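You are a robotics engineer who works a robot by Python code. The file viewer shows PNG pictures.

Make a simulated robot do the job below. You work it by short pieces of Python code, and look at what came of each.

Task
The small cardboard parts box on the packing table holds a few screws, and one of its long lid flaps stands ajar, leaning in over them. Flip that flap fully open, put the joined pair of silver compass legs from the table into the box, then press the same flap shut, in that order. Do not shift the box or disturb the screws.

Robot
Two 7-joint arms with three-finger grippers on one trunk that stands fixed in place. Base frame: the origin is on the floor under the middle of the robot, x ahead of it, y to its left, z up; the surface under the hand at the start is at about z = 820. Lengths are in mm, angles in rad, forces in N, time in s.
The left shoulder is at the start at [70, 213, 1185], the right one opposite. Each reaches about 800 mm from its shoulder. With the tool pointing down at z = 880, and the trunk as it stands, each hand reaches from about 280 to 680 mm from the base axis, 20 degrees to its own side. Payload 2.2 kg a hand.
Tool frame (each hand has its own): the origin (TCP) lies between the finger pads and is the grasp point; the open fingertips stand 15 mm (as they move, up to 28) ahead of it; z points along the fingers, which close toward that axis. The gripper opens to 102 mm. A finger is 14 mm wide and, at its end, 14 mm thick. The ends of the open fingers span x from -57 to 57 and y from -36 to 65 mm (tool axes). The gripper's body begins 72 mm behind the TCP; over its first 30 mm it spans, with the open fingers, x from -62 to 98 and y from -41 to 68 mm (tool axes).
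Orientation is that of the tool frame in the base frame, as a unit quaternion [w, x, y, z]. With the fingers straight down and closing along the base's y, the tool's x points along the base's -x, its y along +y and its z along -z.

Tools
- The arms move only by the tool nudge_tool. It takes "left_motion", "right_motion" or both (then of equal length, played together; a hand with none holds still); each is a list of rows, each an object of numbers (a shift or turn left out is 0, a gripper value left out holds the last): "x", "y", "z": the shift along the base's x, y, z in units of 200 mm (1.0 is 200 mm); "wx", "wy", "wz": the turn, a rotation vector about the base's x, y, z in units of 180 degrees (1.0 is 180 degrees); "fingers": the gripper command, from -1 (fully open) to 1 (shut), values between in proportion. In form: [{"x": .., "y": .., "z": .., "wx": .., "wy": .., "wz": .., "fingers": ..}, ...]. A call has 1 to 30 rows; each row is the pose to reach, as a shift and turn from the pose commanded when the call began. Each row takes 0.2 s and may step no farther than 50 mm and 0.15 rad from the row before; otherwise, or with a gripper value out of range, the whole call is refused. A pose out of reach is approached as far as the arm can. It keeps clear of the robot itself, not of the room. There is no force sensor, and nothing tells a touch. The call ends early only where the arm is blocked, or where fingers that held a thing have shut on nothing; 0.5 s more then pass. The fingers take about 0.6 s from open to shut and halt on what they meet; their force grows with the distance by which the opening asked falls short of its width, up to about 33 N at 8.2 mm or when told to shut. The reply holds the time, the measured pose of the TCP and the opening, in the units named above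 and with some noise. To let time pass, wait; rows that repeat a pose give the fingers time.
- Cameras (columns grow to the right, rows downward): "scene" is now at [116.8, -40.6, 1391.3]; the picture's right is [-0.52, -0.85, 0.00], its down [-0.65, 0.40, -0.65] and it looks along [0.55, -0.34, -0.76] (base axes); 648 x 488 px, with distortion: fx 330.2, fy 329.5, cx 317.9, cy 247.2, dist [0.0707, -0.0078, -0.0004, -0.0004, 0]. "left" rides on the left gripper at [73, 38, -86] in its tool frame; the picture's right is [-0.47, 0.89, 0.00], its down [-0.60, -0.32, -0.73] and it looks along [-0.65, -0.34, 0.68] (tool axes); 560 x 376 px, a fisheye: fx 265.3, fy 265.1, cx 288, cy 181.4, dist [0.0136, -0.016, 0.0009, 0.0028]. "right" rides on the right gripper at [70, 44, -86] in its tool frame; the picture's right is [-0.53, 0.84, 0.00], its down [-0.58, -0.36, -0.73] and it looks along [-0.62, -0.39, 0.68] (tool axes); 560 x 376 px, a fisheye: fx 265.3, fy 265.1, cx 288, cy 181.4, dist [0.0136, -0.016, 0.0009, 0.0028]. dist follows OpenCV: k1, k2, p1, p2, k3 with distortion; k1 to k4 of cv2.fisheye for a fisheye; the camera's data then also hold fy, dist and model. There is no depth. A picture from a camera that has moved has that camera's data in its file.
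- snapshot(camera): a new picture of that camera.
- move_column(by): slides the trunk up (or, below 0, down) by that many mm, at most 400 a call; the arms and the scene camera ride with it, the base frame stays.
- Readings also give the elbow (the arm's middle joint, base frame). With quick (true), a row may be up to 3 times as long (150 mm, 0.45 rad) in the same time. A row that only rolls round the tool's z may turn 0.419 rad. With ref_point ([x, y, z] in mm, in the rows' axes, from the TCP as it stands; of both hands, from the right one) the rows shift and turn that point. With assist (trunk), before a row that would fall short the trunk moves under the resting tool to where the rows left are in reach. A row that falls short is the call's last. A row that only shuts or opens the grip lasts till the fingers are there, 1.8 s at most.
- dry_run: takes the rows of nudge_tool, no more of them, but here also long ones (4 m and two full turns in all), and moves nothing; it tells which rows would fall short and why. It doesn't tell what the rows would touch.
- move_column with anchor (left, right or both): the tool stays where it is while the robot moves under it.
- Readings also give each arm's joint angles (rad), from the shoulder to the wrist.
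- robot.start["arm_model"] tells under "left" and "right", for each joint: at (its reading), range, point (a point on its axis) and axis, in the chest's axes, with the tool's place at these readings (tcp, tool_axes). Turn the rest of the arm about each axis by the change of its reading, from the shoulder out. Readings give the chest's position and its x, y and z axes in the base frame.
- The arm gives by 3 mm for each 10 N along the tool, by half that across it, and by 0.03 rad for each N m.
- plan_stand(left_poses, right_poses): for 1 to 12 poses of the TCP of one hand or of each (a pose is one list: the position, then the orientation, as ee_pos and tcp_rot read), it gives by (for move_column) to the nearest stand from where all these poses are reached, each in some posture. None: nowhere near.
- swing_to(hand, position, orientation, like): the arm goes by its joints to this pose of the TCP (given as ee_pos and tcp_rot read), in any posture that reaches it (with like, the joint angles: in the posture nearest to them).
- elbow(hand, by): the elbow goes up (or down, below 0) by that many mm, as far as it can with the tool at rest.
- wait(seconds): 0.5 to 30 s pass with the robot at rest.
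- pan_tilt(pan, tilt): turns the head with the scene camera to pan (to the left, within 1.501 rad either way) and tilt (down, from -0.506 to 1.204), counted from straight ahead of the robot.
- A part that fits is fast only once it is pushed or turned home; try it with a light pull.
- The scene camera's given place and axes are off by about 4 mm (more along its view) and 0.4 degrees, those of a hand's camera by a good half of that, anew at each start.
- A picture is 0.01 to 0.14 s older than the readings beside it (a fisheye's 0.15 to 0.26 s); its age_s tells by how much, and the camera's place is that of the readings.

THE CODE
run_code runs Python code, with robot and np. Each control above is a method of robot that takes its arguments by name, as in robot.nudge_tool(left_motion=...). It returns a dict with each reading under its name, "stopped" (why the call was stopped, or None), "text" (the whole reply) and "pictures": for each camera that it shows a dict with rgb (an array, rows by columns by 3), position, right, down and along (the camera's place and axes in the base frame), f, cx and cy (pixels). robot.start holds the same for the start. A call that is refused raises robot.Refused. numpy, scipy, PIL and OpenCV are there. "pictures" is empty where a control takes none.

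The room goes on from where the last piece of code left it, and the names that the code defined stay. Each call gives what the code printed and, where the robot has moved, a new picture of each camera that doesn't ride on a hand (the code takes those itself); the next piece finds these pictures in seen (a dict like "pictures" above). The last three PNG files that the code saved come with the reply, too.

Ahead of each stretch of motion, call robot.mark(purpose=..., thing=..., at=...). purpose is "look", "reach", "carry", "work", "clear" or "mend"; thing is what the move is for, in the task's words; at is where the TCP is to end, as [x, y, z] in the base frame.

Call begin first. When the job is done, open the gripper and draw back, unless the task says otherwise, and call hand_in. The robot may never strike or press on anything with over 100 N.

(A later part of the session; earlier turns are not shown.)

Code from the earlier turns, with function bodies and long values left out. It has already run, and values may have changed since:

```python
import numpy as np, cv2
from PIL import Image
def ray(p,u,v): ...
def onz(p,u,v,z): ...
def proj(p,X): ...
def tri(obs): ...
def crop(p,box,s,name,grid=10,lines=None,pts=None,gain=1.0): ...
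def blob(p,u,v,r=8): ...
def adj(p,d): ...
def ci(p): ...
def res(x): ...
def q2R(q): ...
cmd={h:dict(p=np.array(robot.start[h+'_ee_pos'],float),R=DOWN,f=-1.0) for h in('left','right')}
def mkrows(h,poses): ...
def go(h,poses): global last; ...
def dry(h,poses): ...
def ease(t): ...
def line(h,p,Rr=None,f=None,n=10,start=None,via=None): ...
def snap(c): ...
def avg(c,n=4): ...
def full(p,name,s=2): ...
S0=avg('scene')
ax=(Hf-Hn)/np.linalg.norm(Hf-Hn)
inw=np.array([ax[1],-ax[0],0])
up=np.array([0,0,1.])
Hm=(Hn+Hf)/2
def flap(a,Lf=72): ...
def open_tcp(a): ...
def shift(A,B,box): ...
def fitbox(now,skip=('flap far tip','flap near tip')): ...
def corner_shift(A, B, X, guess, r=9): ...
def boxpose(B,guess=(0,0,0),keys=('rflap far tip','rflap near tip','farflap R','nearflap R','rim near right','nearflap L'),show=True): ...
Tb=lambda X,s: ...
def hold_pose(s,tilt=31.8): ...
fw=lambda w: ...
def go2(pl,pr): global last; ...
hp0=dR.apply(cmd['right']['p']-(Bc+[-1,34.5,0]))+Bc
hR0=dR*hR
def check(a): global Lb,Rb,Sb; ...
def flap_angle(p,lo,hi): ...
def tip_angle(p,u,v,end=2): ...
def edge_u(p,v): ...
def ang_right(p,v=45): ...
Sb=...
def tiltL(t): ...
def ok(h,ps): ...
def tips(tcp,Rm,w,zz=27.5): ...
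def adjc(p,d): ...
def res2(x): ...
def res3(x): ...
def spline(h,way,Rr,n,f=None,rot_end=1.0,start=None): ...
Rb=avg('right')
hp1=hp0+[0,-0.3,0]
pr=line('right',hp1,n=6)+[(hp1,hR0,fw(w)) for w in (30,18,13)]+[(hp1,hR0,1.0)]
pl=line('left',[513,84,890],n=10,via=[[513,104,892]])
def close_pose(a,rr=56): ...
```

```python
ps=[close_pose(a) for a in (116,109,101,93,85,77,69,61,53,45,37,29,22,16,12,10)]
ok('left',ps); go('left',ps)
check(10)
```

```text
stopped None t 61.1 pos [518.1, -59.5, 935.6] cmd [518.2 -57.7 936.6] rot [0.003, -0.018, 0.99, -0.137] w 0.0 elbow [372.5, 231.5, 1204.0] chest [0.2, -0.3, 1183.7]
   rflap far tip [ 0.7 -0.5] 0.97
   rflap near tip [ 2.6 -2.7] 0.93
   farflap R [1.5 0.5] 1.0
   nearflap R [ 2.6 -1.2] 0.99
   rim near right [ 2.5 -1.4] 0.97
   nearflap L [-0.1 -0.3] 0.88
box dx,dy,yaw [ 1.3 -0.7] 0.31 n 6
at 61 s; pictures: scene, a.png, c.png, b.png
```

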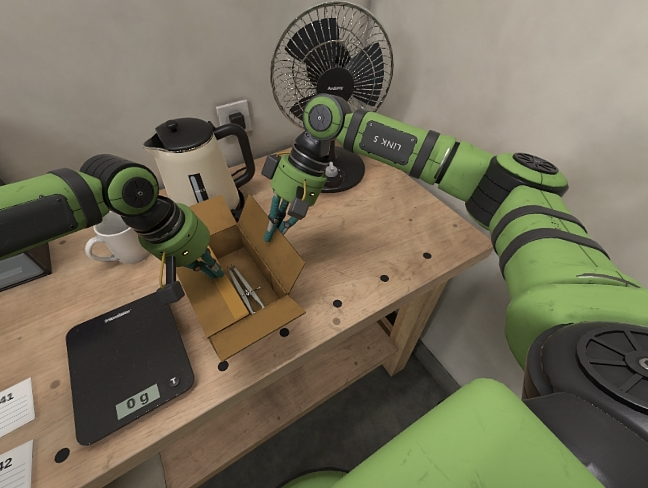

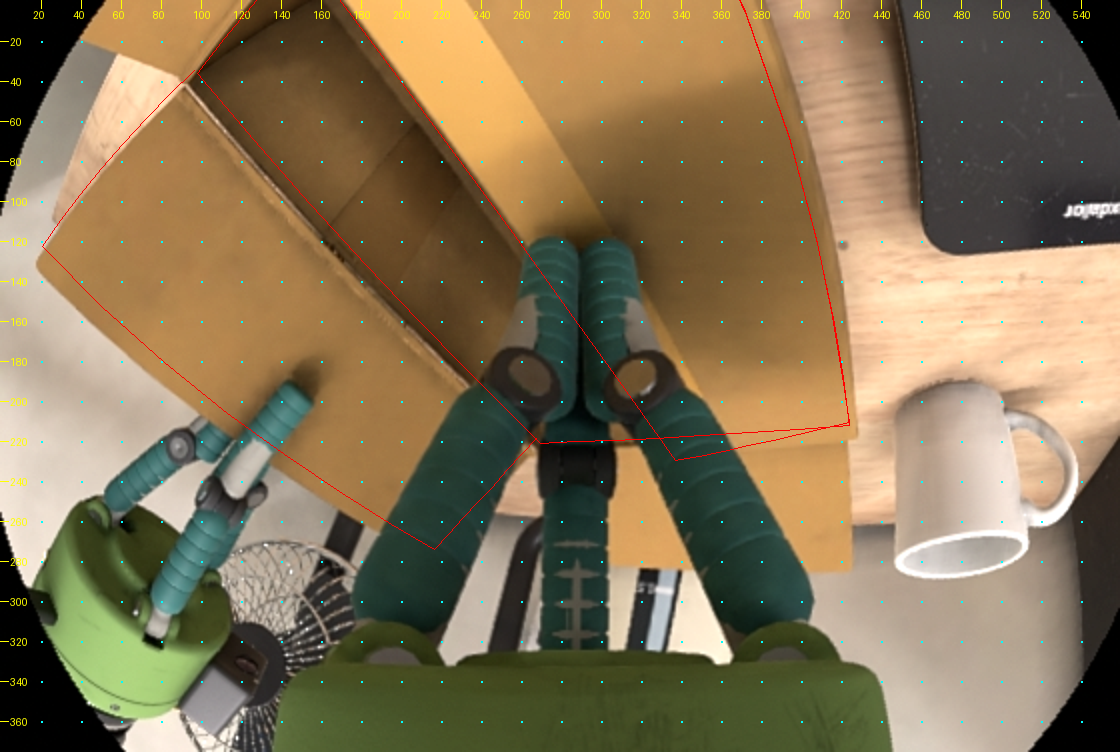

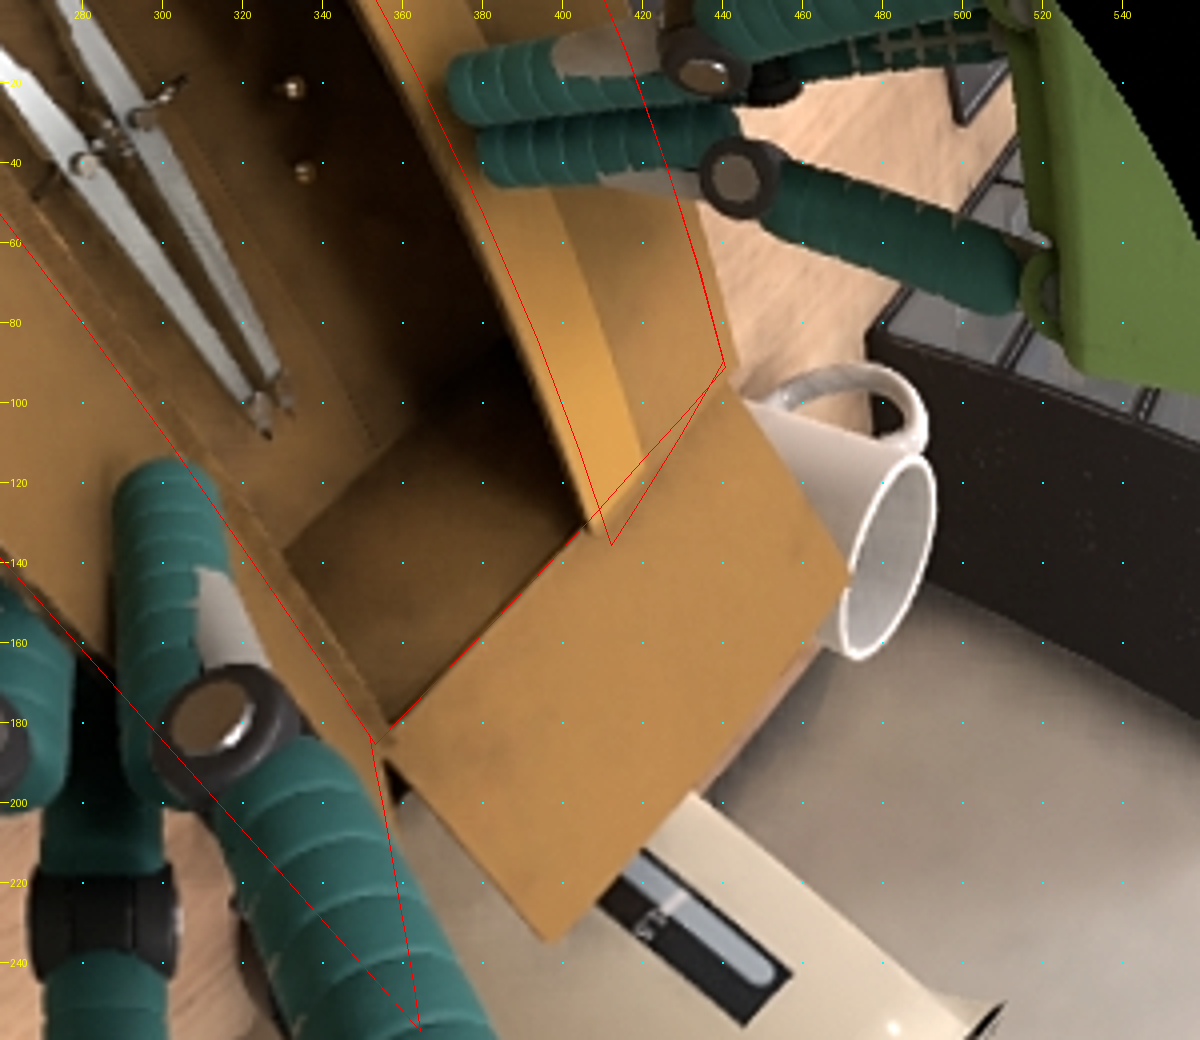

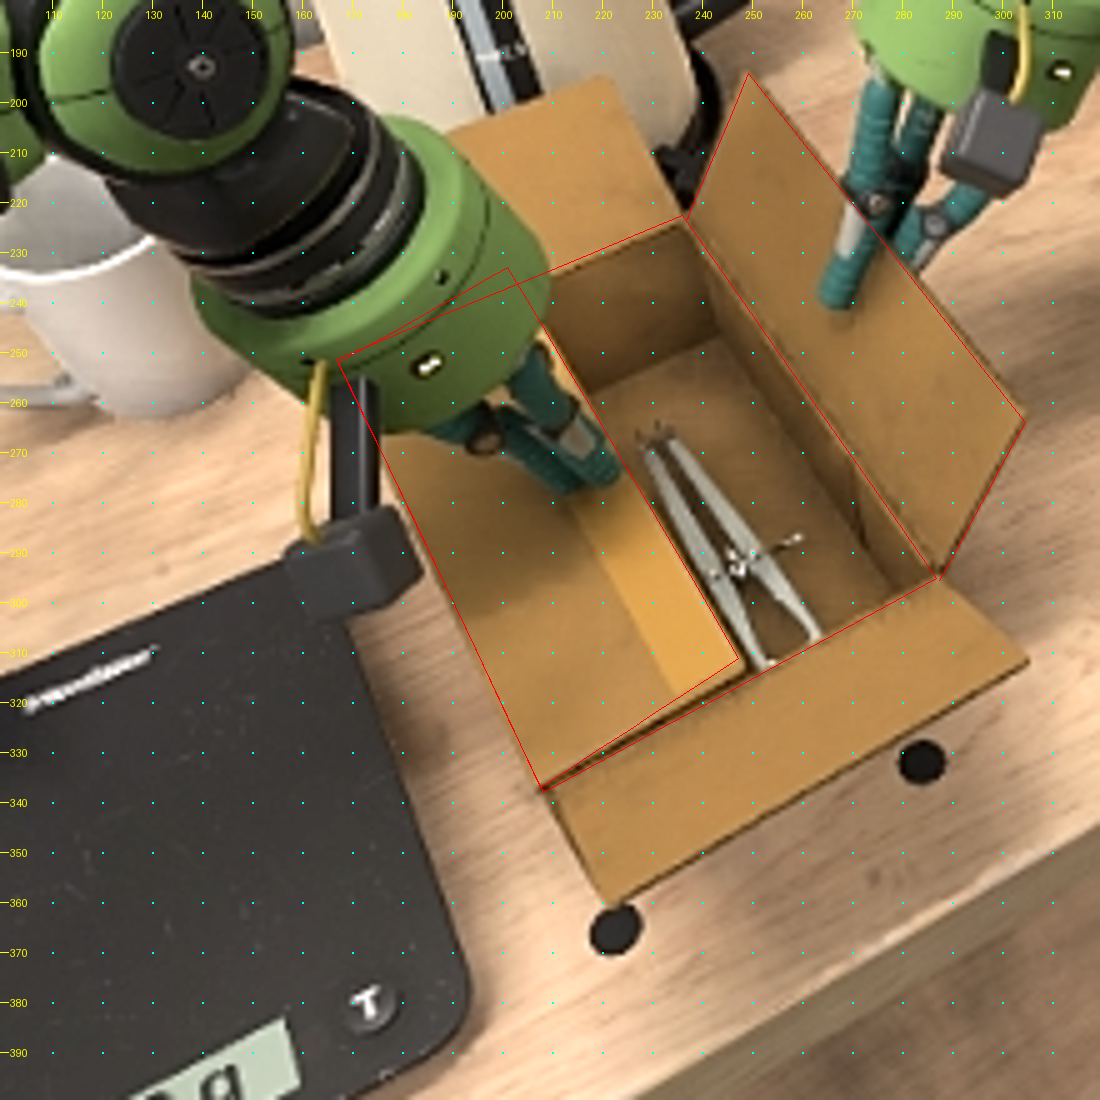

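```python
def endpt(p,u,v):
    o,d=ray(p,u,v); H=flap(0)[3]+1.5*ax; return o+d*((H-o)@ax)/(d@ax)
A,B=endpt(Rb,444.3,90.5),endpt(Rb,408.5,133); print(A,B,np.degrees(np.arctan2(B[2]-A[2],A[1]-B[1])))
A,B=endpt(Rb,405,131),endpt(Rb,357,181); print('rim',A,B,np.degrees(np.arctan2(B[2]-A[2],A[1]-B[1])))
Rprev=Rb
go('left',line('left',cmd['left']['p']+[0,-0.3,-5.5],n=3))
check(0)
crop(Rb,(340,70,460,200),9,'c.png',gain=1.4)
crop(Rprev,(340,70,460,200),9,'a.png',gain=1.4)
```

```text
[623.4084   0.0965 900.3819] [626.1078 -70.8448 902.1169] 1.4009847034653784
rim [626.0866 -70.2863 897.058 ] [ 628.7659 -140.6989  896.6564] -0.32675460276838375
stopped None t 61.9 pos [518.5, -57.5, 931.6] cmd [518.2 -58.  931.1] rot [0.003, -0.019, 0.99, -0.137] w 0.0 elbow [370.7, 233.4, 1203.4] chest [0.2, -0.1, 1183.7]
   rflap far tip [ 0.8 -0.4] 0.97
   rflap near tip [ 2.8 -2.3] 0.94
   farflap R [1.5 0.6] 1.0
   nearflap R [ 2.6 -1.1] 0.99
   rim near right [ 2.6 -1.3] 0.96
   nearflap L [ 0.2 -0.3] 0.89
box dx,dy,yaw [ 1.4 -0.5] 0.3 n 6
at 62 s; pictures: scene, b.png, c.png, a.png
```

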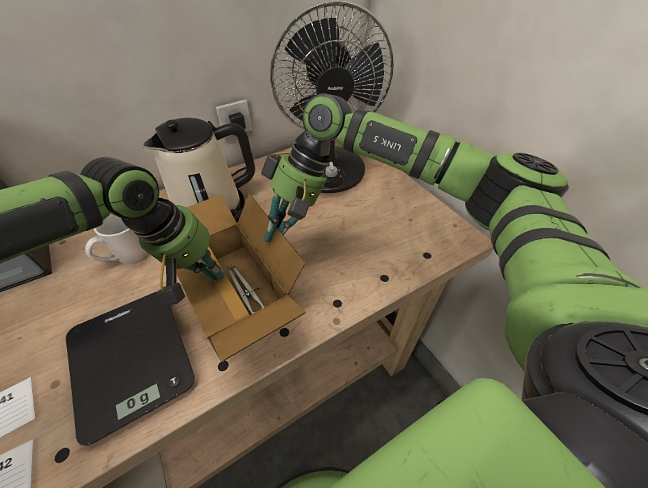

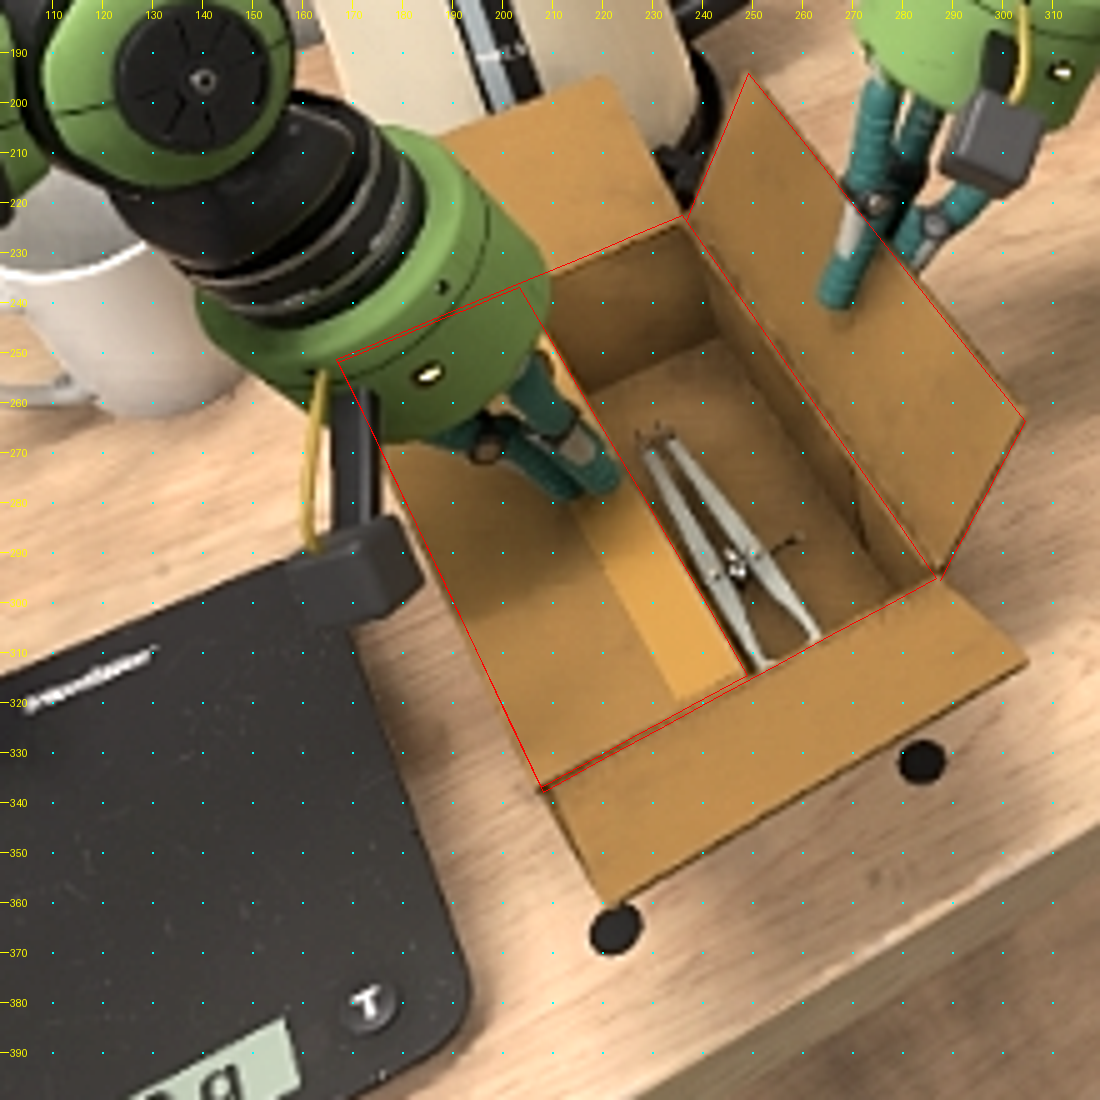

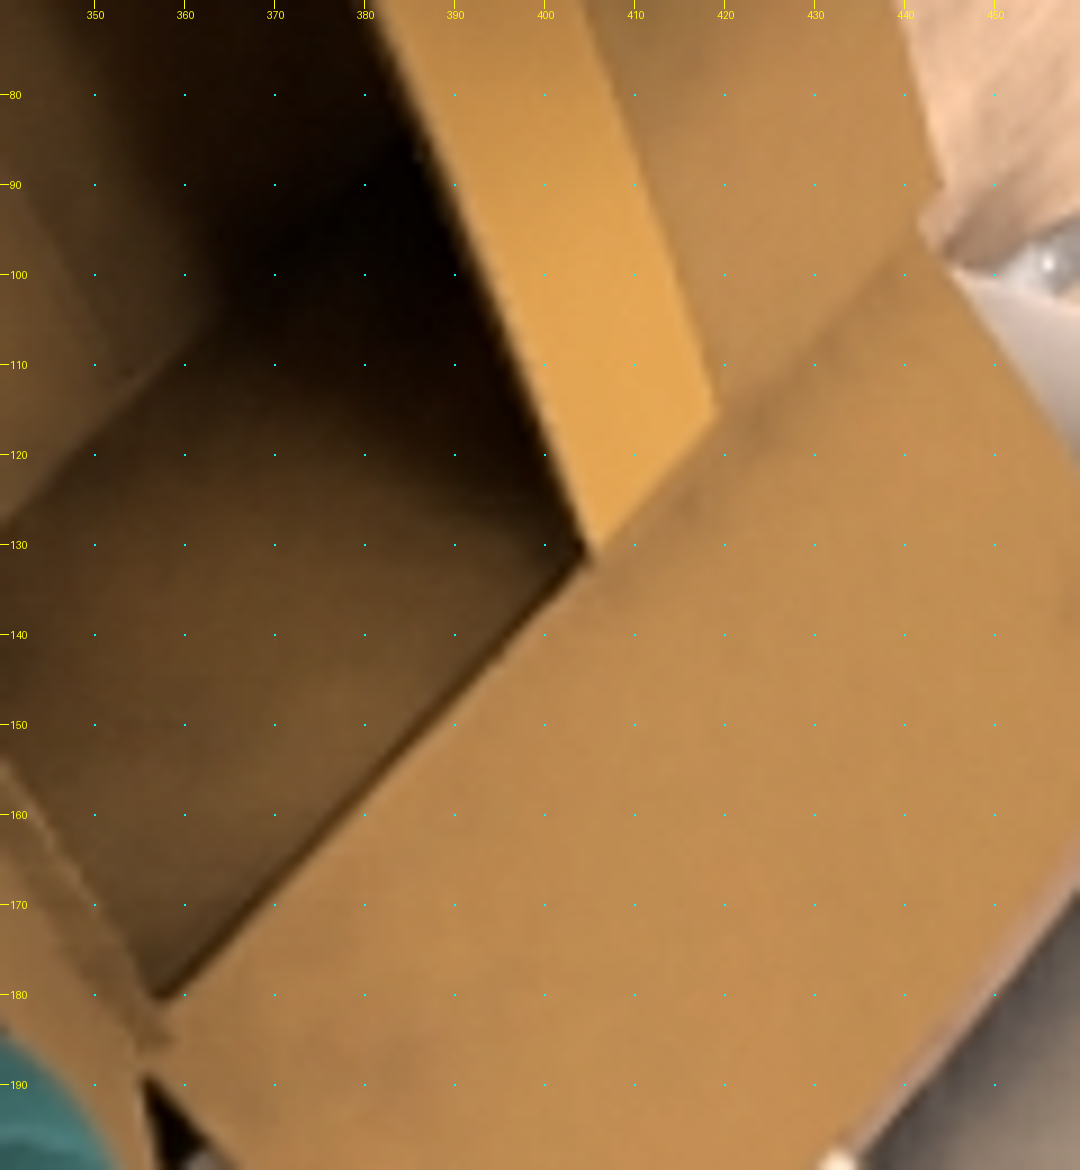

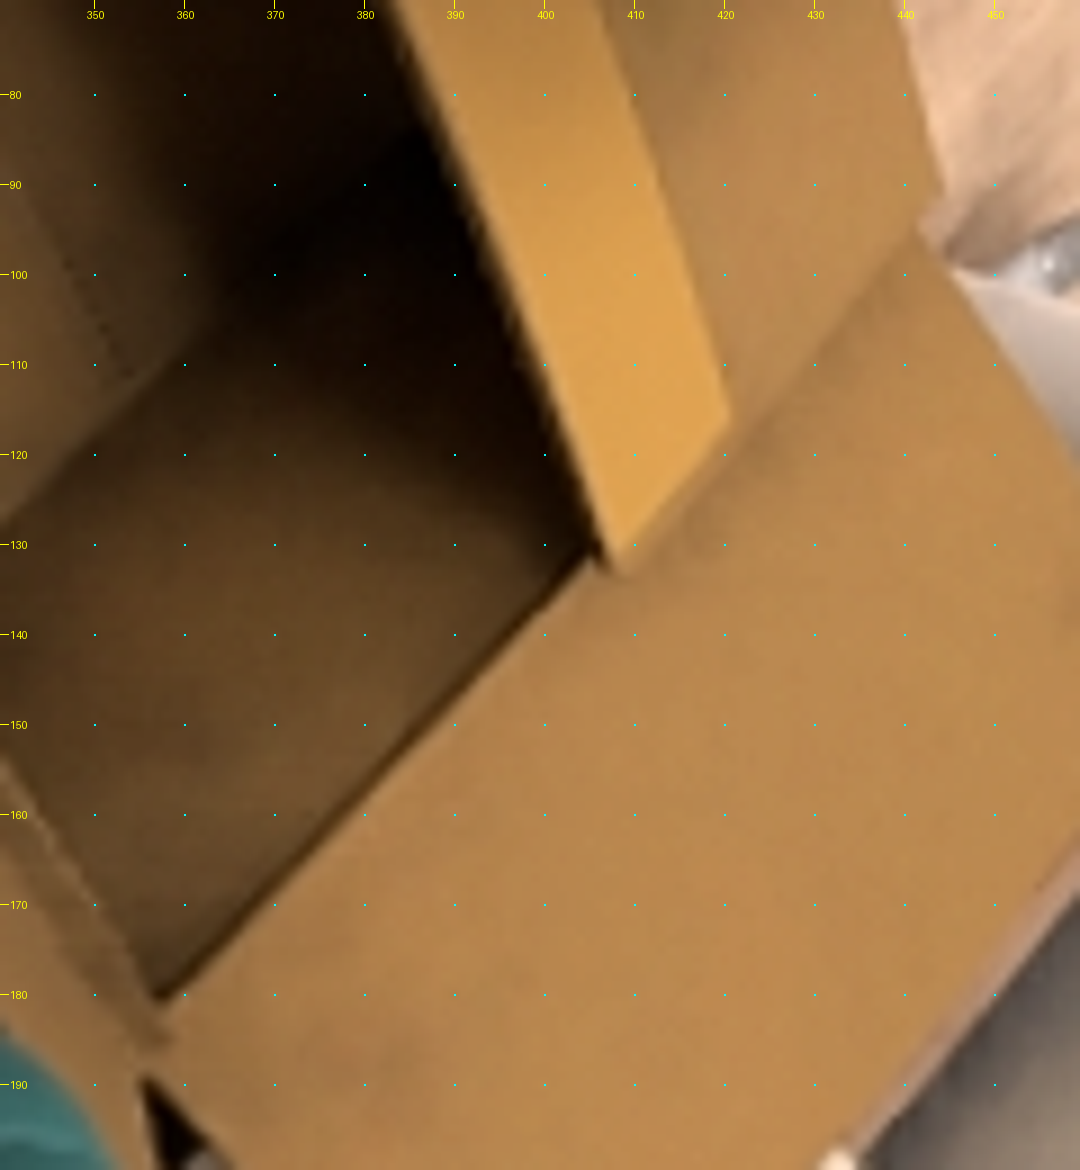

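```python
A,B=endpt(Rb,444.3,90.5),endpt(Rb,406,131); print(np.degrees(np.arctan2(B[2]-A[2],A[1]-B[1])))
robot.mark(purpose='clear',thing='long lid flap',at=[500,70,1080])
ps=line('left',[500,70,1080],n=11,via=[[518,-45,1030]])
ps=[(p,Rr,f) for (p,Rr,_),f in zip(ps,[1,1,1,1,.6,.2,-.2,-.6,-1,-1,-1])]
ok('left',ps); go('left',ps)
check(0)
crop(Rb,(340,70,460,200),9,'c.png',gain=1.4)
```

```text
-1.977383640656657
stopped None t 64.5 pos [499.0, 69.7, 1080.0] cmd [ 500.   70. 1080.] rot [0.003, -0.021, 0.991, -0.136] w 100.1 elbow [322.5, 348.2, 1281.8] chest [-0.1, -0.5, 1185.1]
   rflap far tip [ 1.  -0.7] 0.97
   rflap near tip [ 2.8 -2.6] 0.93
   farflap R [1.5 0.1] 1.0
   nearflap R [ 2.8 -1.5] 0.99
   rim near right [ 2.6 -1.2] 0.95
   nearflap L [0.3 0. ] 0.9
box dx,dy,yaw [ 1.5 -0.8] 0.24 n 6
at 64 s; pictures: scene, a.png, b.png, c.png
```

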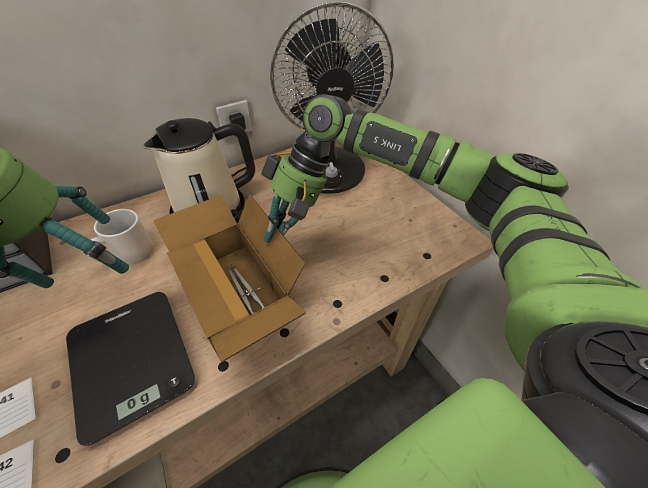

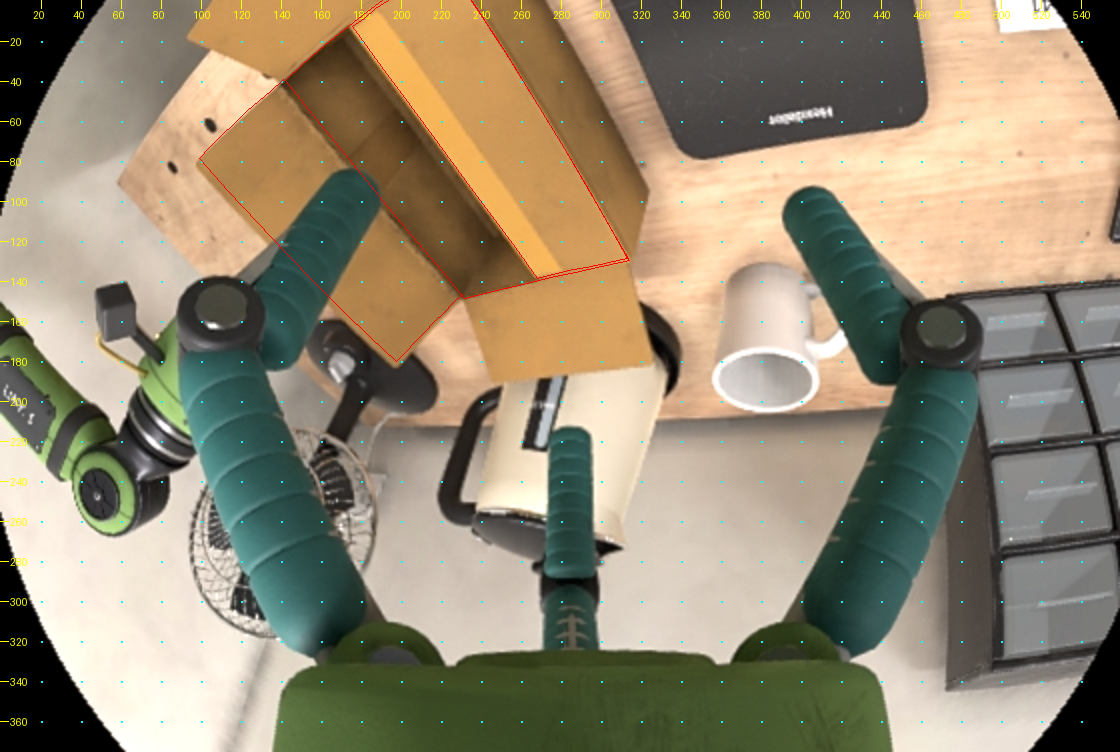

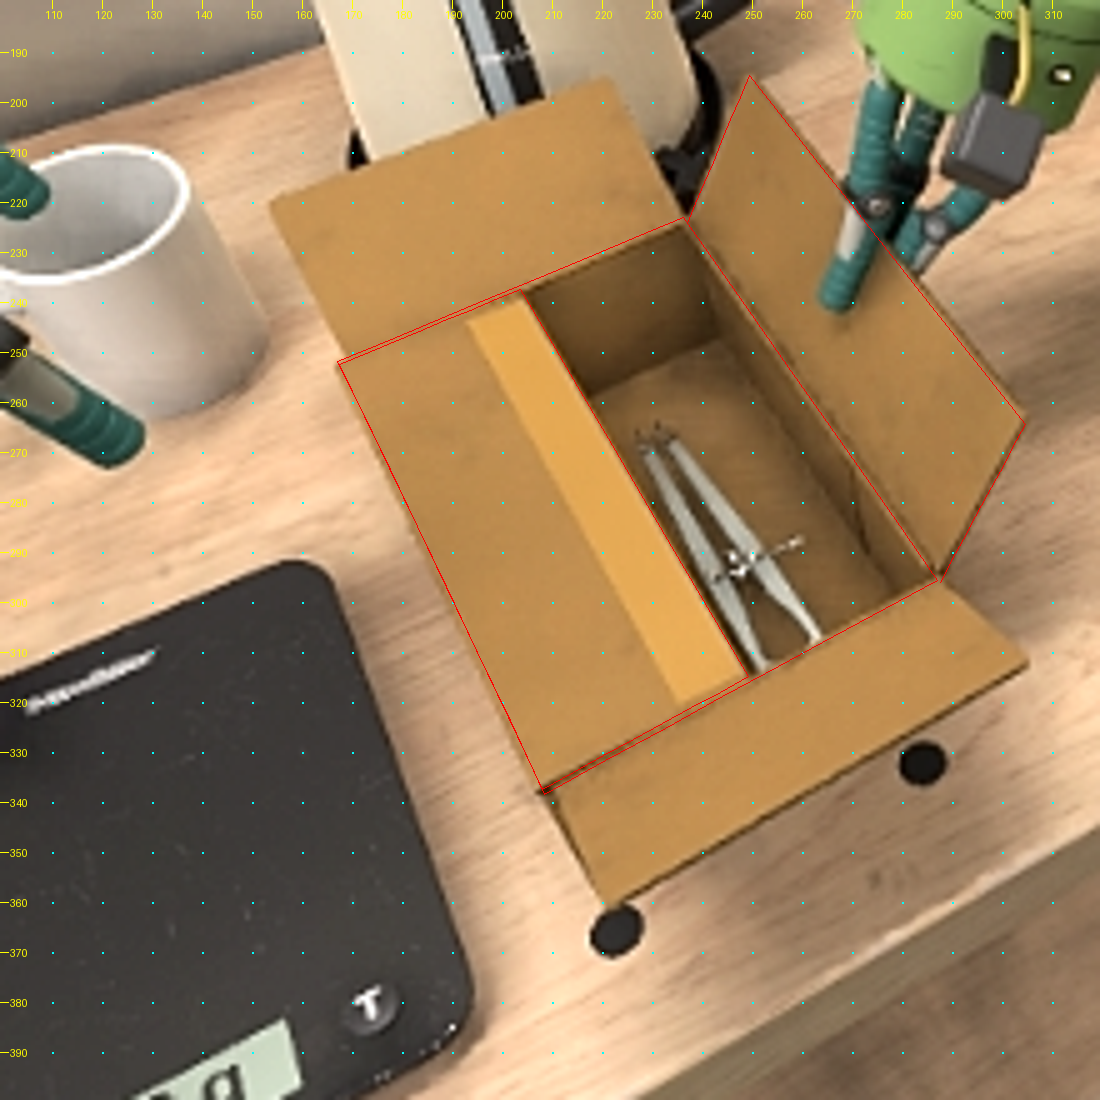

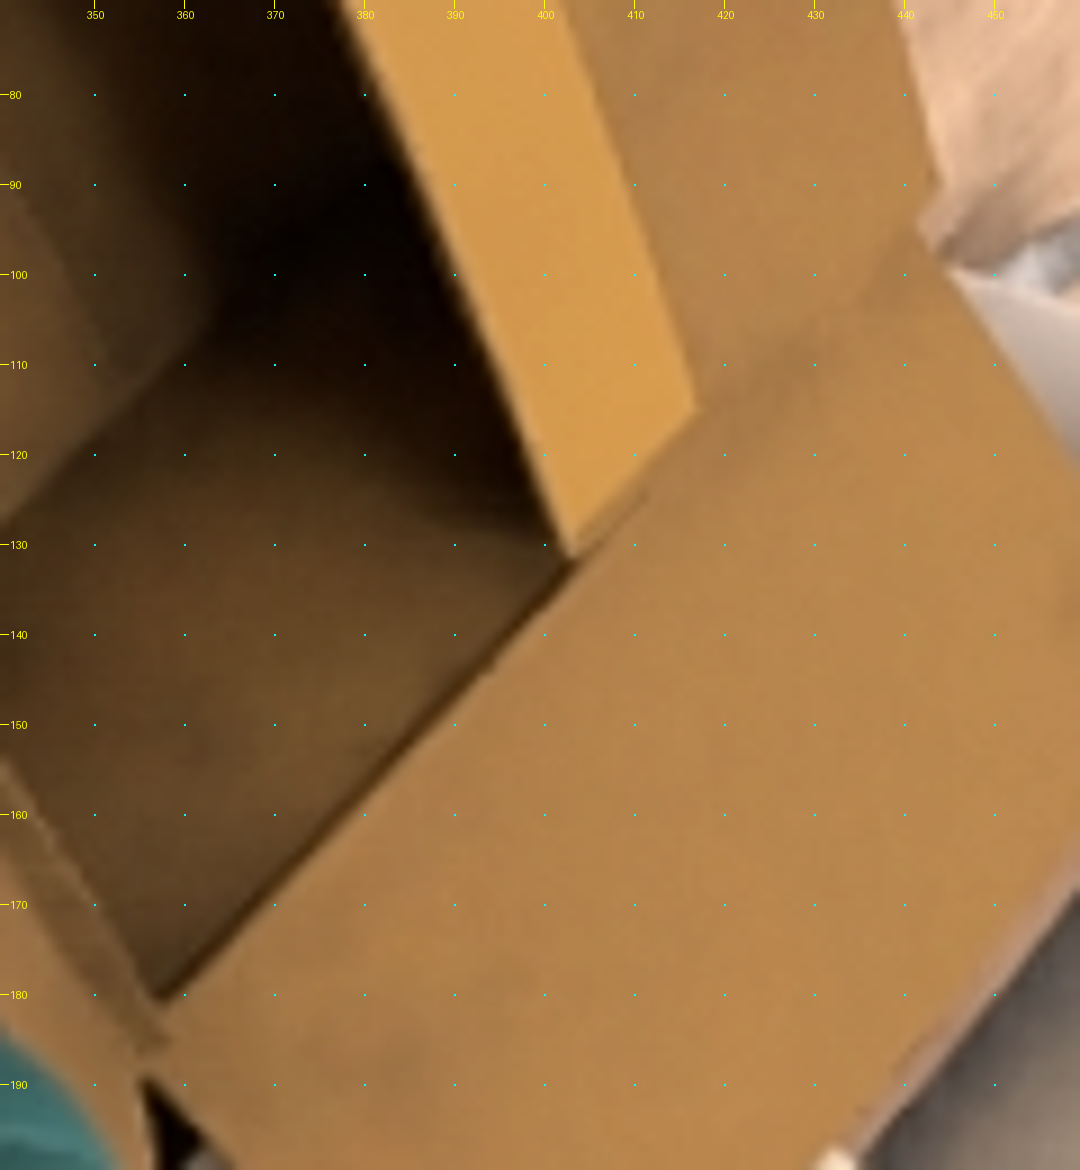

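```python
robot.mark(purpose='clear',thing='cardboard parts box',at=[480,-290,1080])
ps=[(hp1,hR0,fw(w)) for w in (14,30,46)]
mv=line('right',[480,-290,1080],n=11,start=ps[-1],via=[hp1-hR0.apply([0,0,50]),hp1-hR0.apply([0,0,110])])
ps+=[(p,Rr,f) for (p,Rr,_),f in zip(mv,[fw(46)]*5+[-.2,-.5,-.8,-1,-1,-1])]
ok('right',ps); go('right',ps)
check(0)
crop(Rb,(200,0,460,200),5,'c.png',grid=20,gain=1.6)
Image.fromarray(np.concatenate([S0['rgb'],Sb['rgb']],1)).save('a.png')
```

```text
stopped None t 68.3 pos [478.7, -291.0, 1082.1] cmd [ 480. -290. 1080.] rot [-0.004, -0.016, 0.962, 0.274] w 99.2 elbow [227.0, -472.2, 1165.2] chest [1.1, -0.0, 1184.9]
   rflap far tip [ 0.8 -0.2] 0.99
   rflap near tip [ 1.9 -1.1] 0.99
   farflap R [2.1 0.7] 1.0
   nearflap R [ 2.  -0.8] 0.99
   rim near right [ 2.2 -0.3] 0.98
   nearflap L [ 0.6 -0.1] 0.95
box dx,dy,yaw [ 1.4 -0.1] 0.2 n 6
at 68 s; pictures: scene, b.png, c.png, a.png
```

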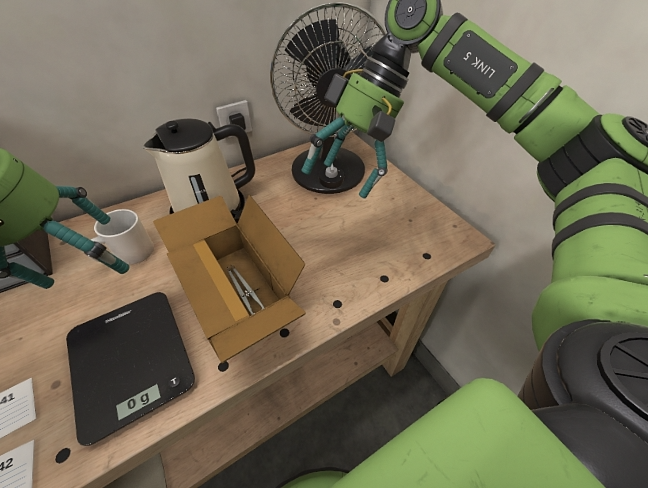

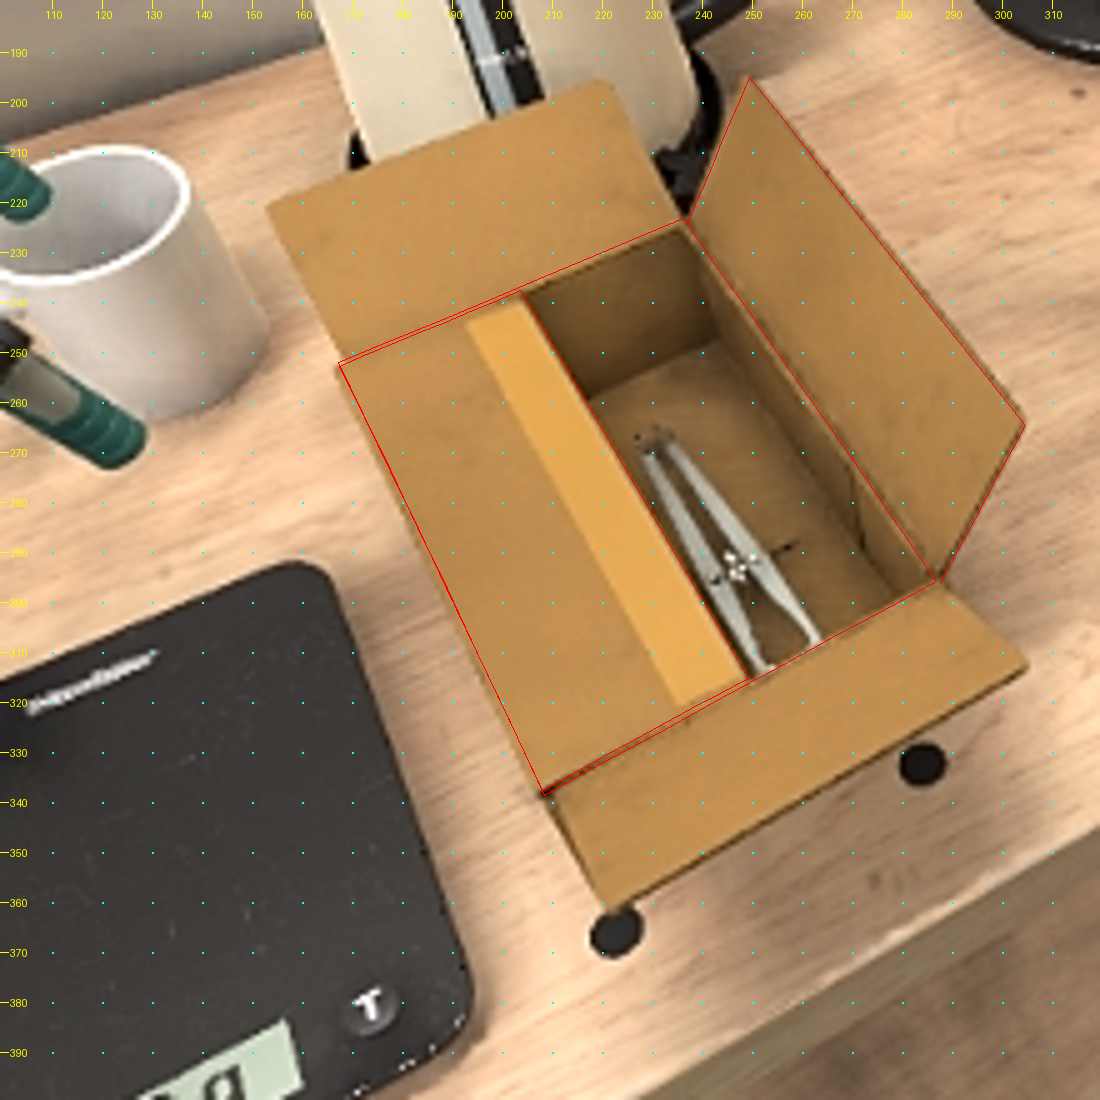

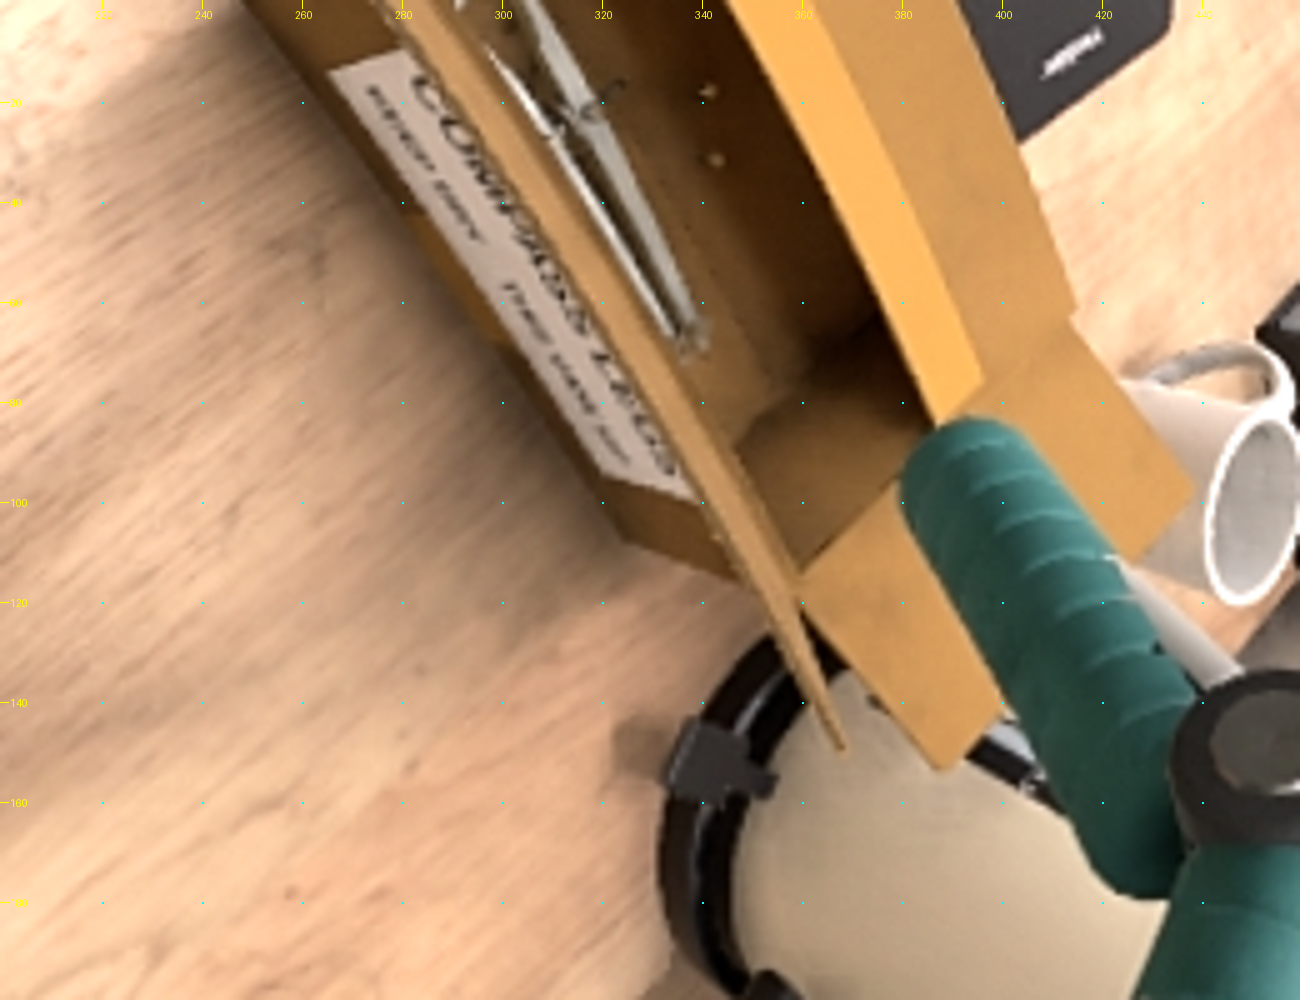

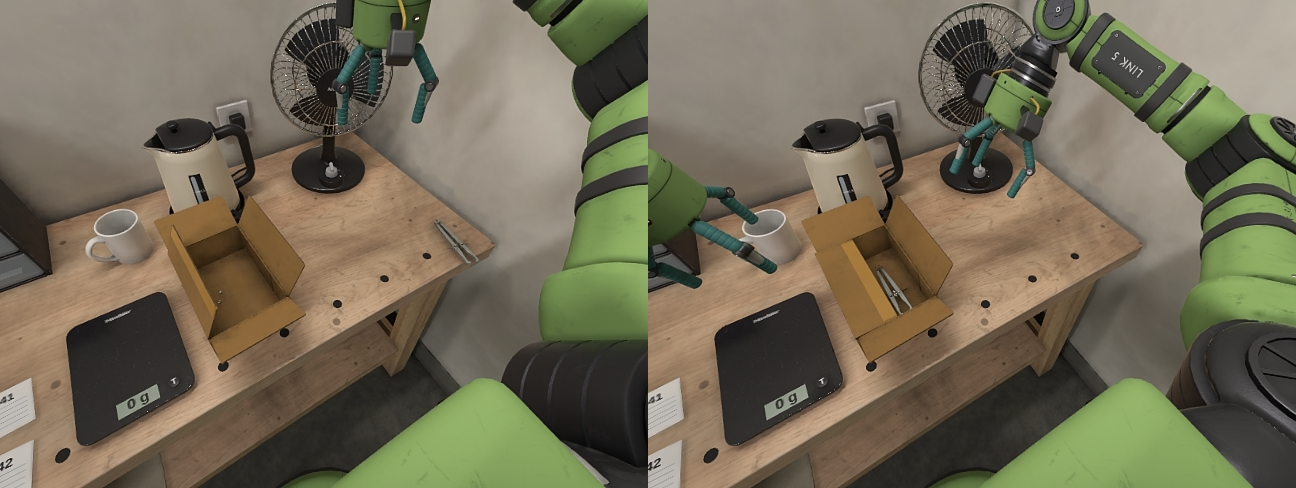

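Request:
hand_in()

```text
Handed in.
```

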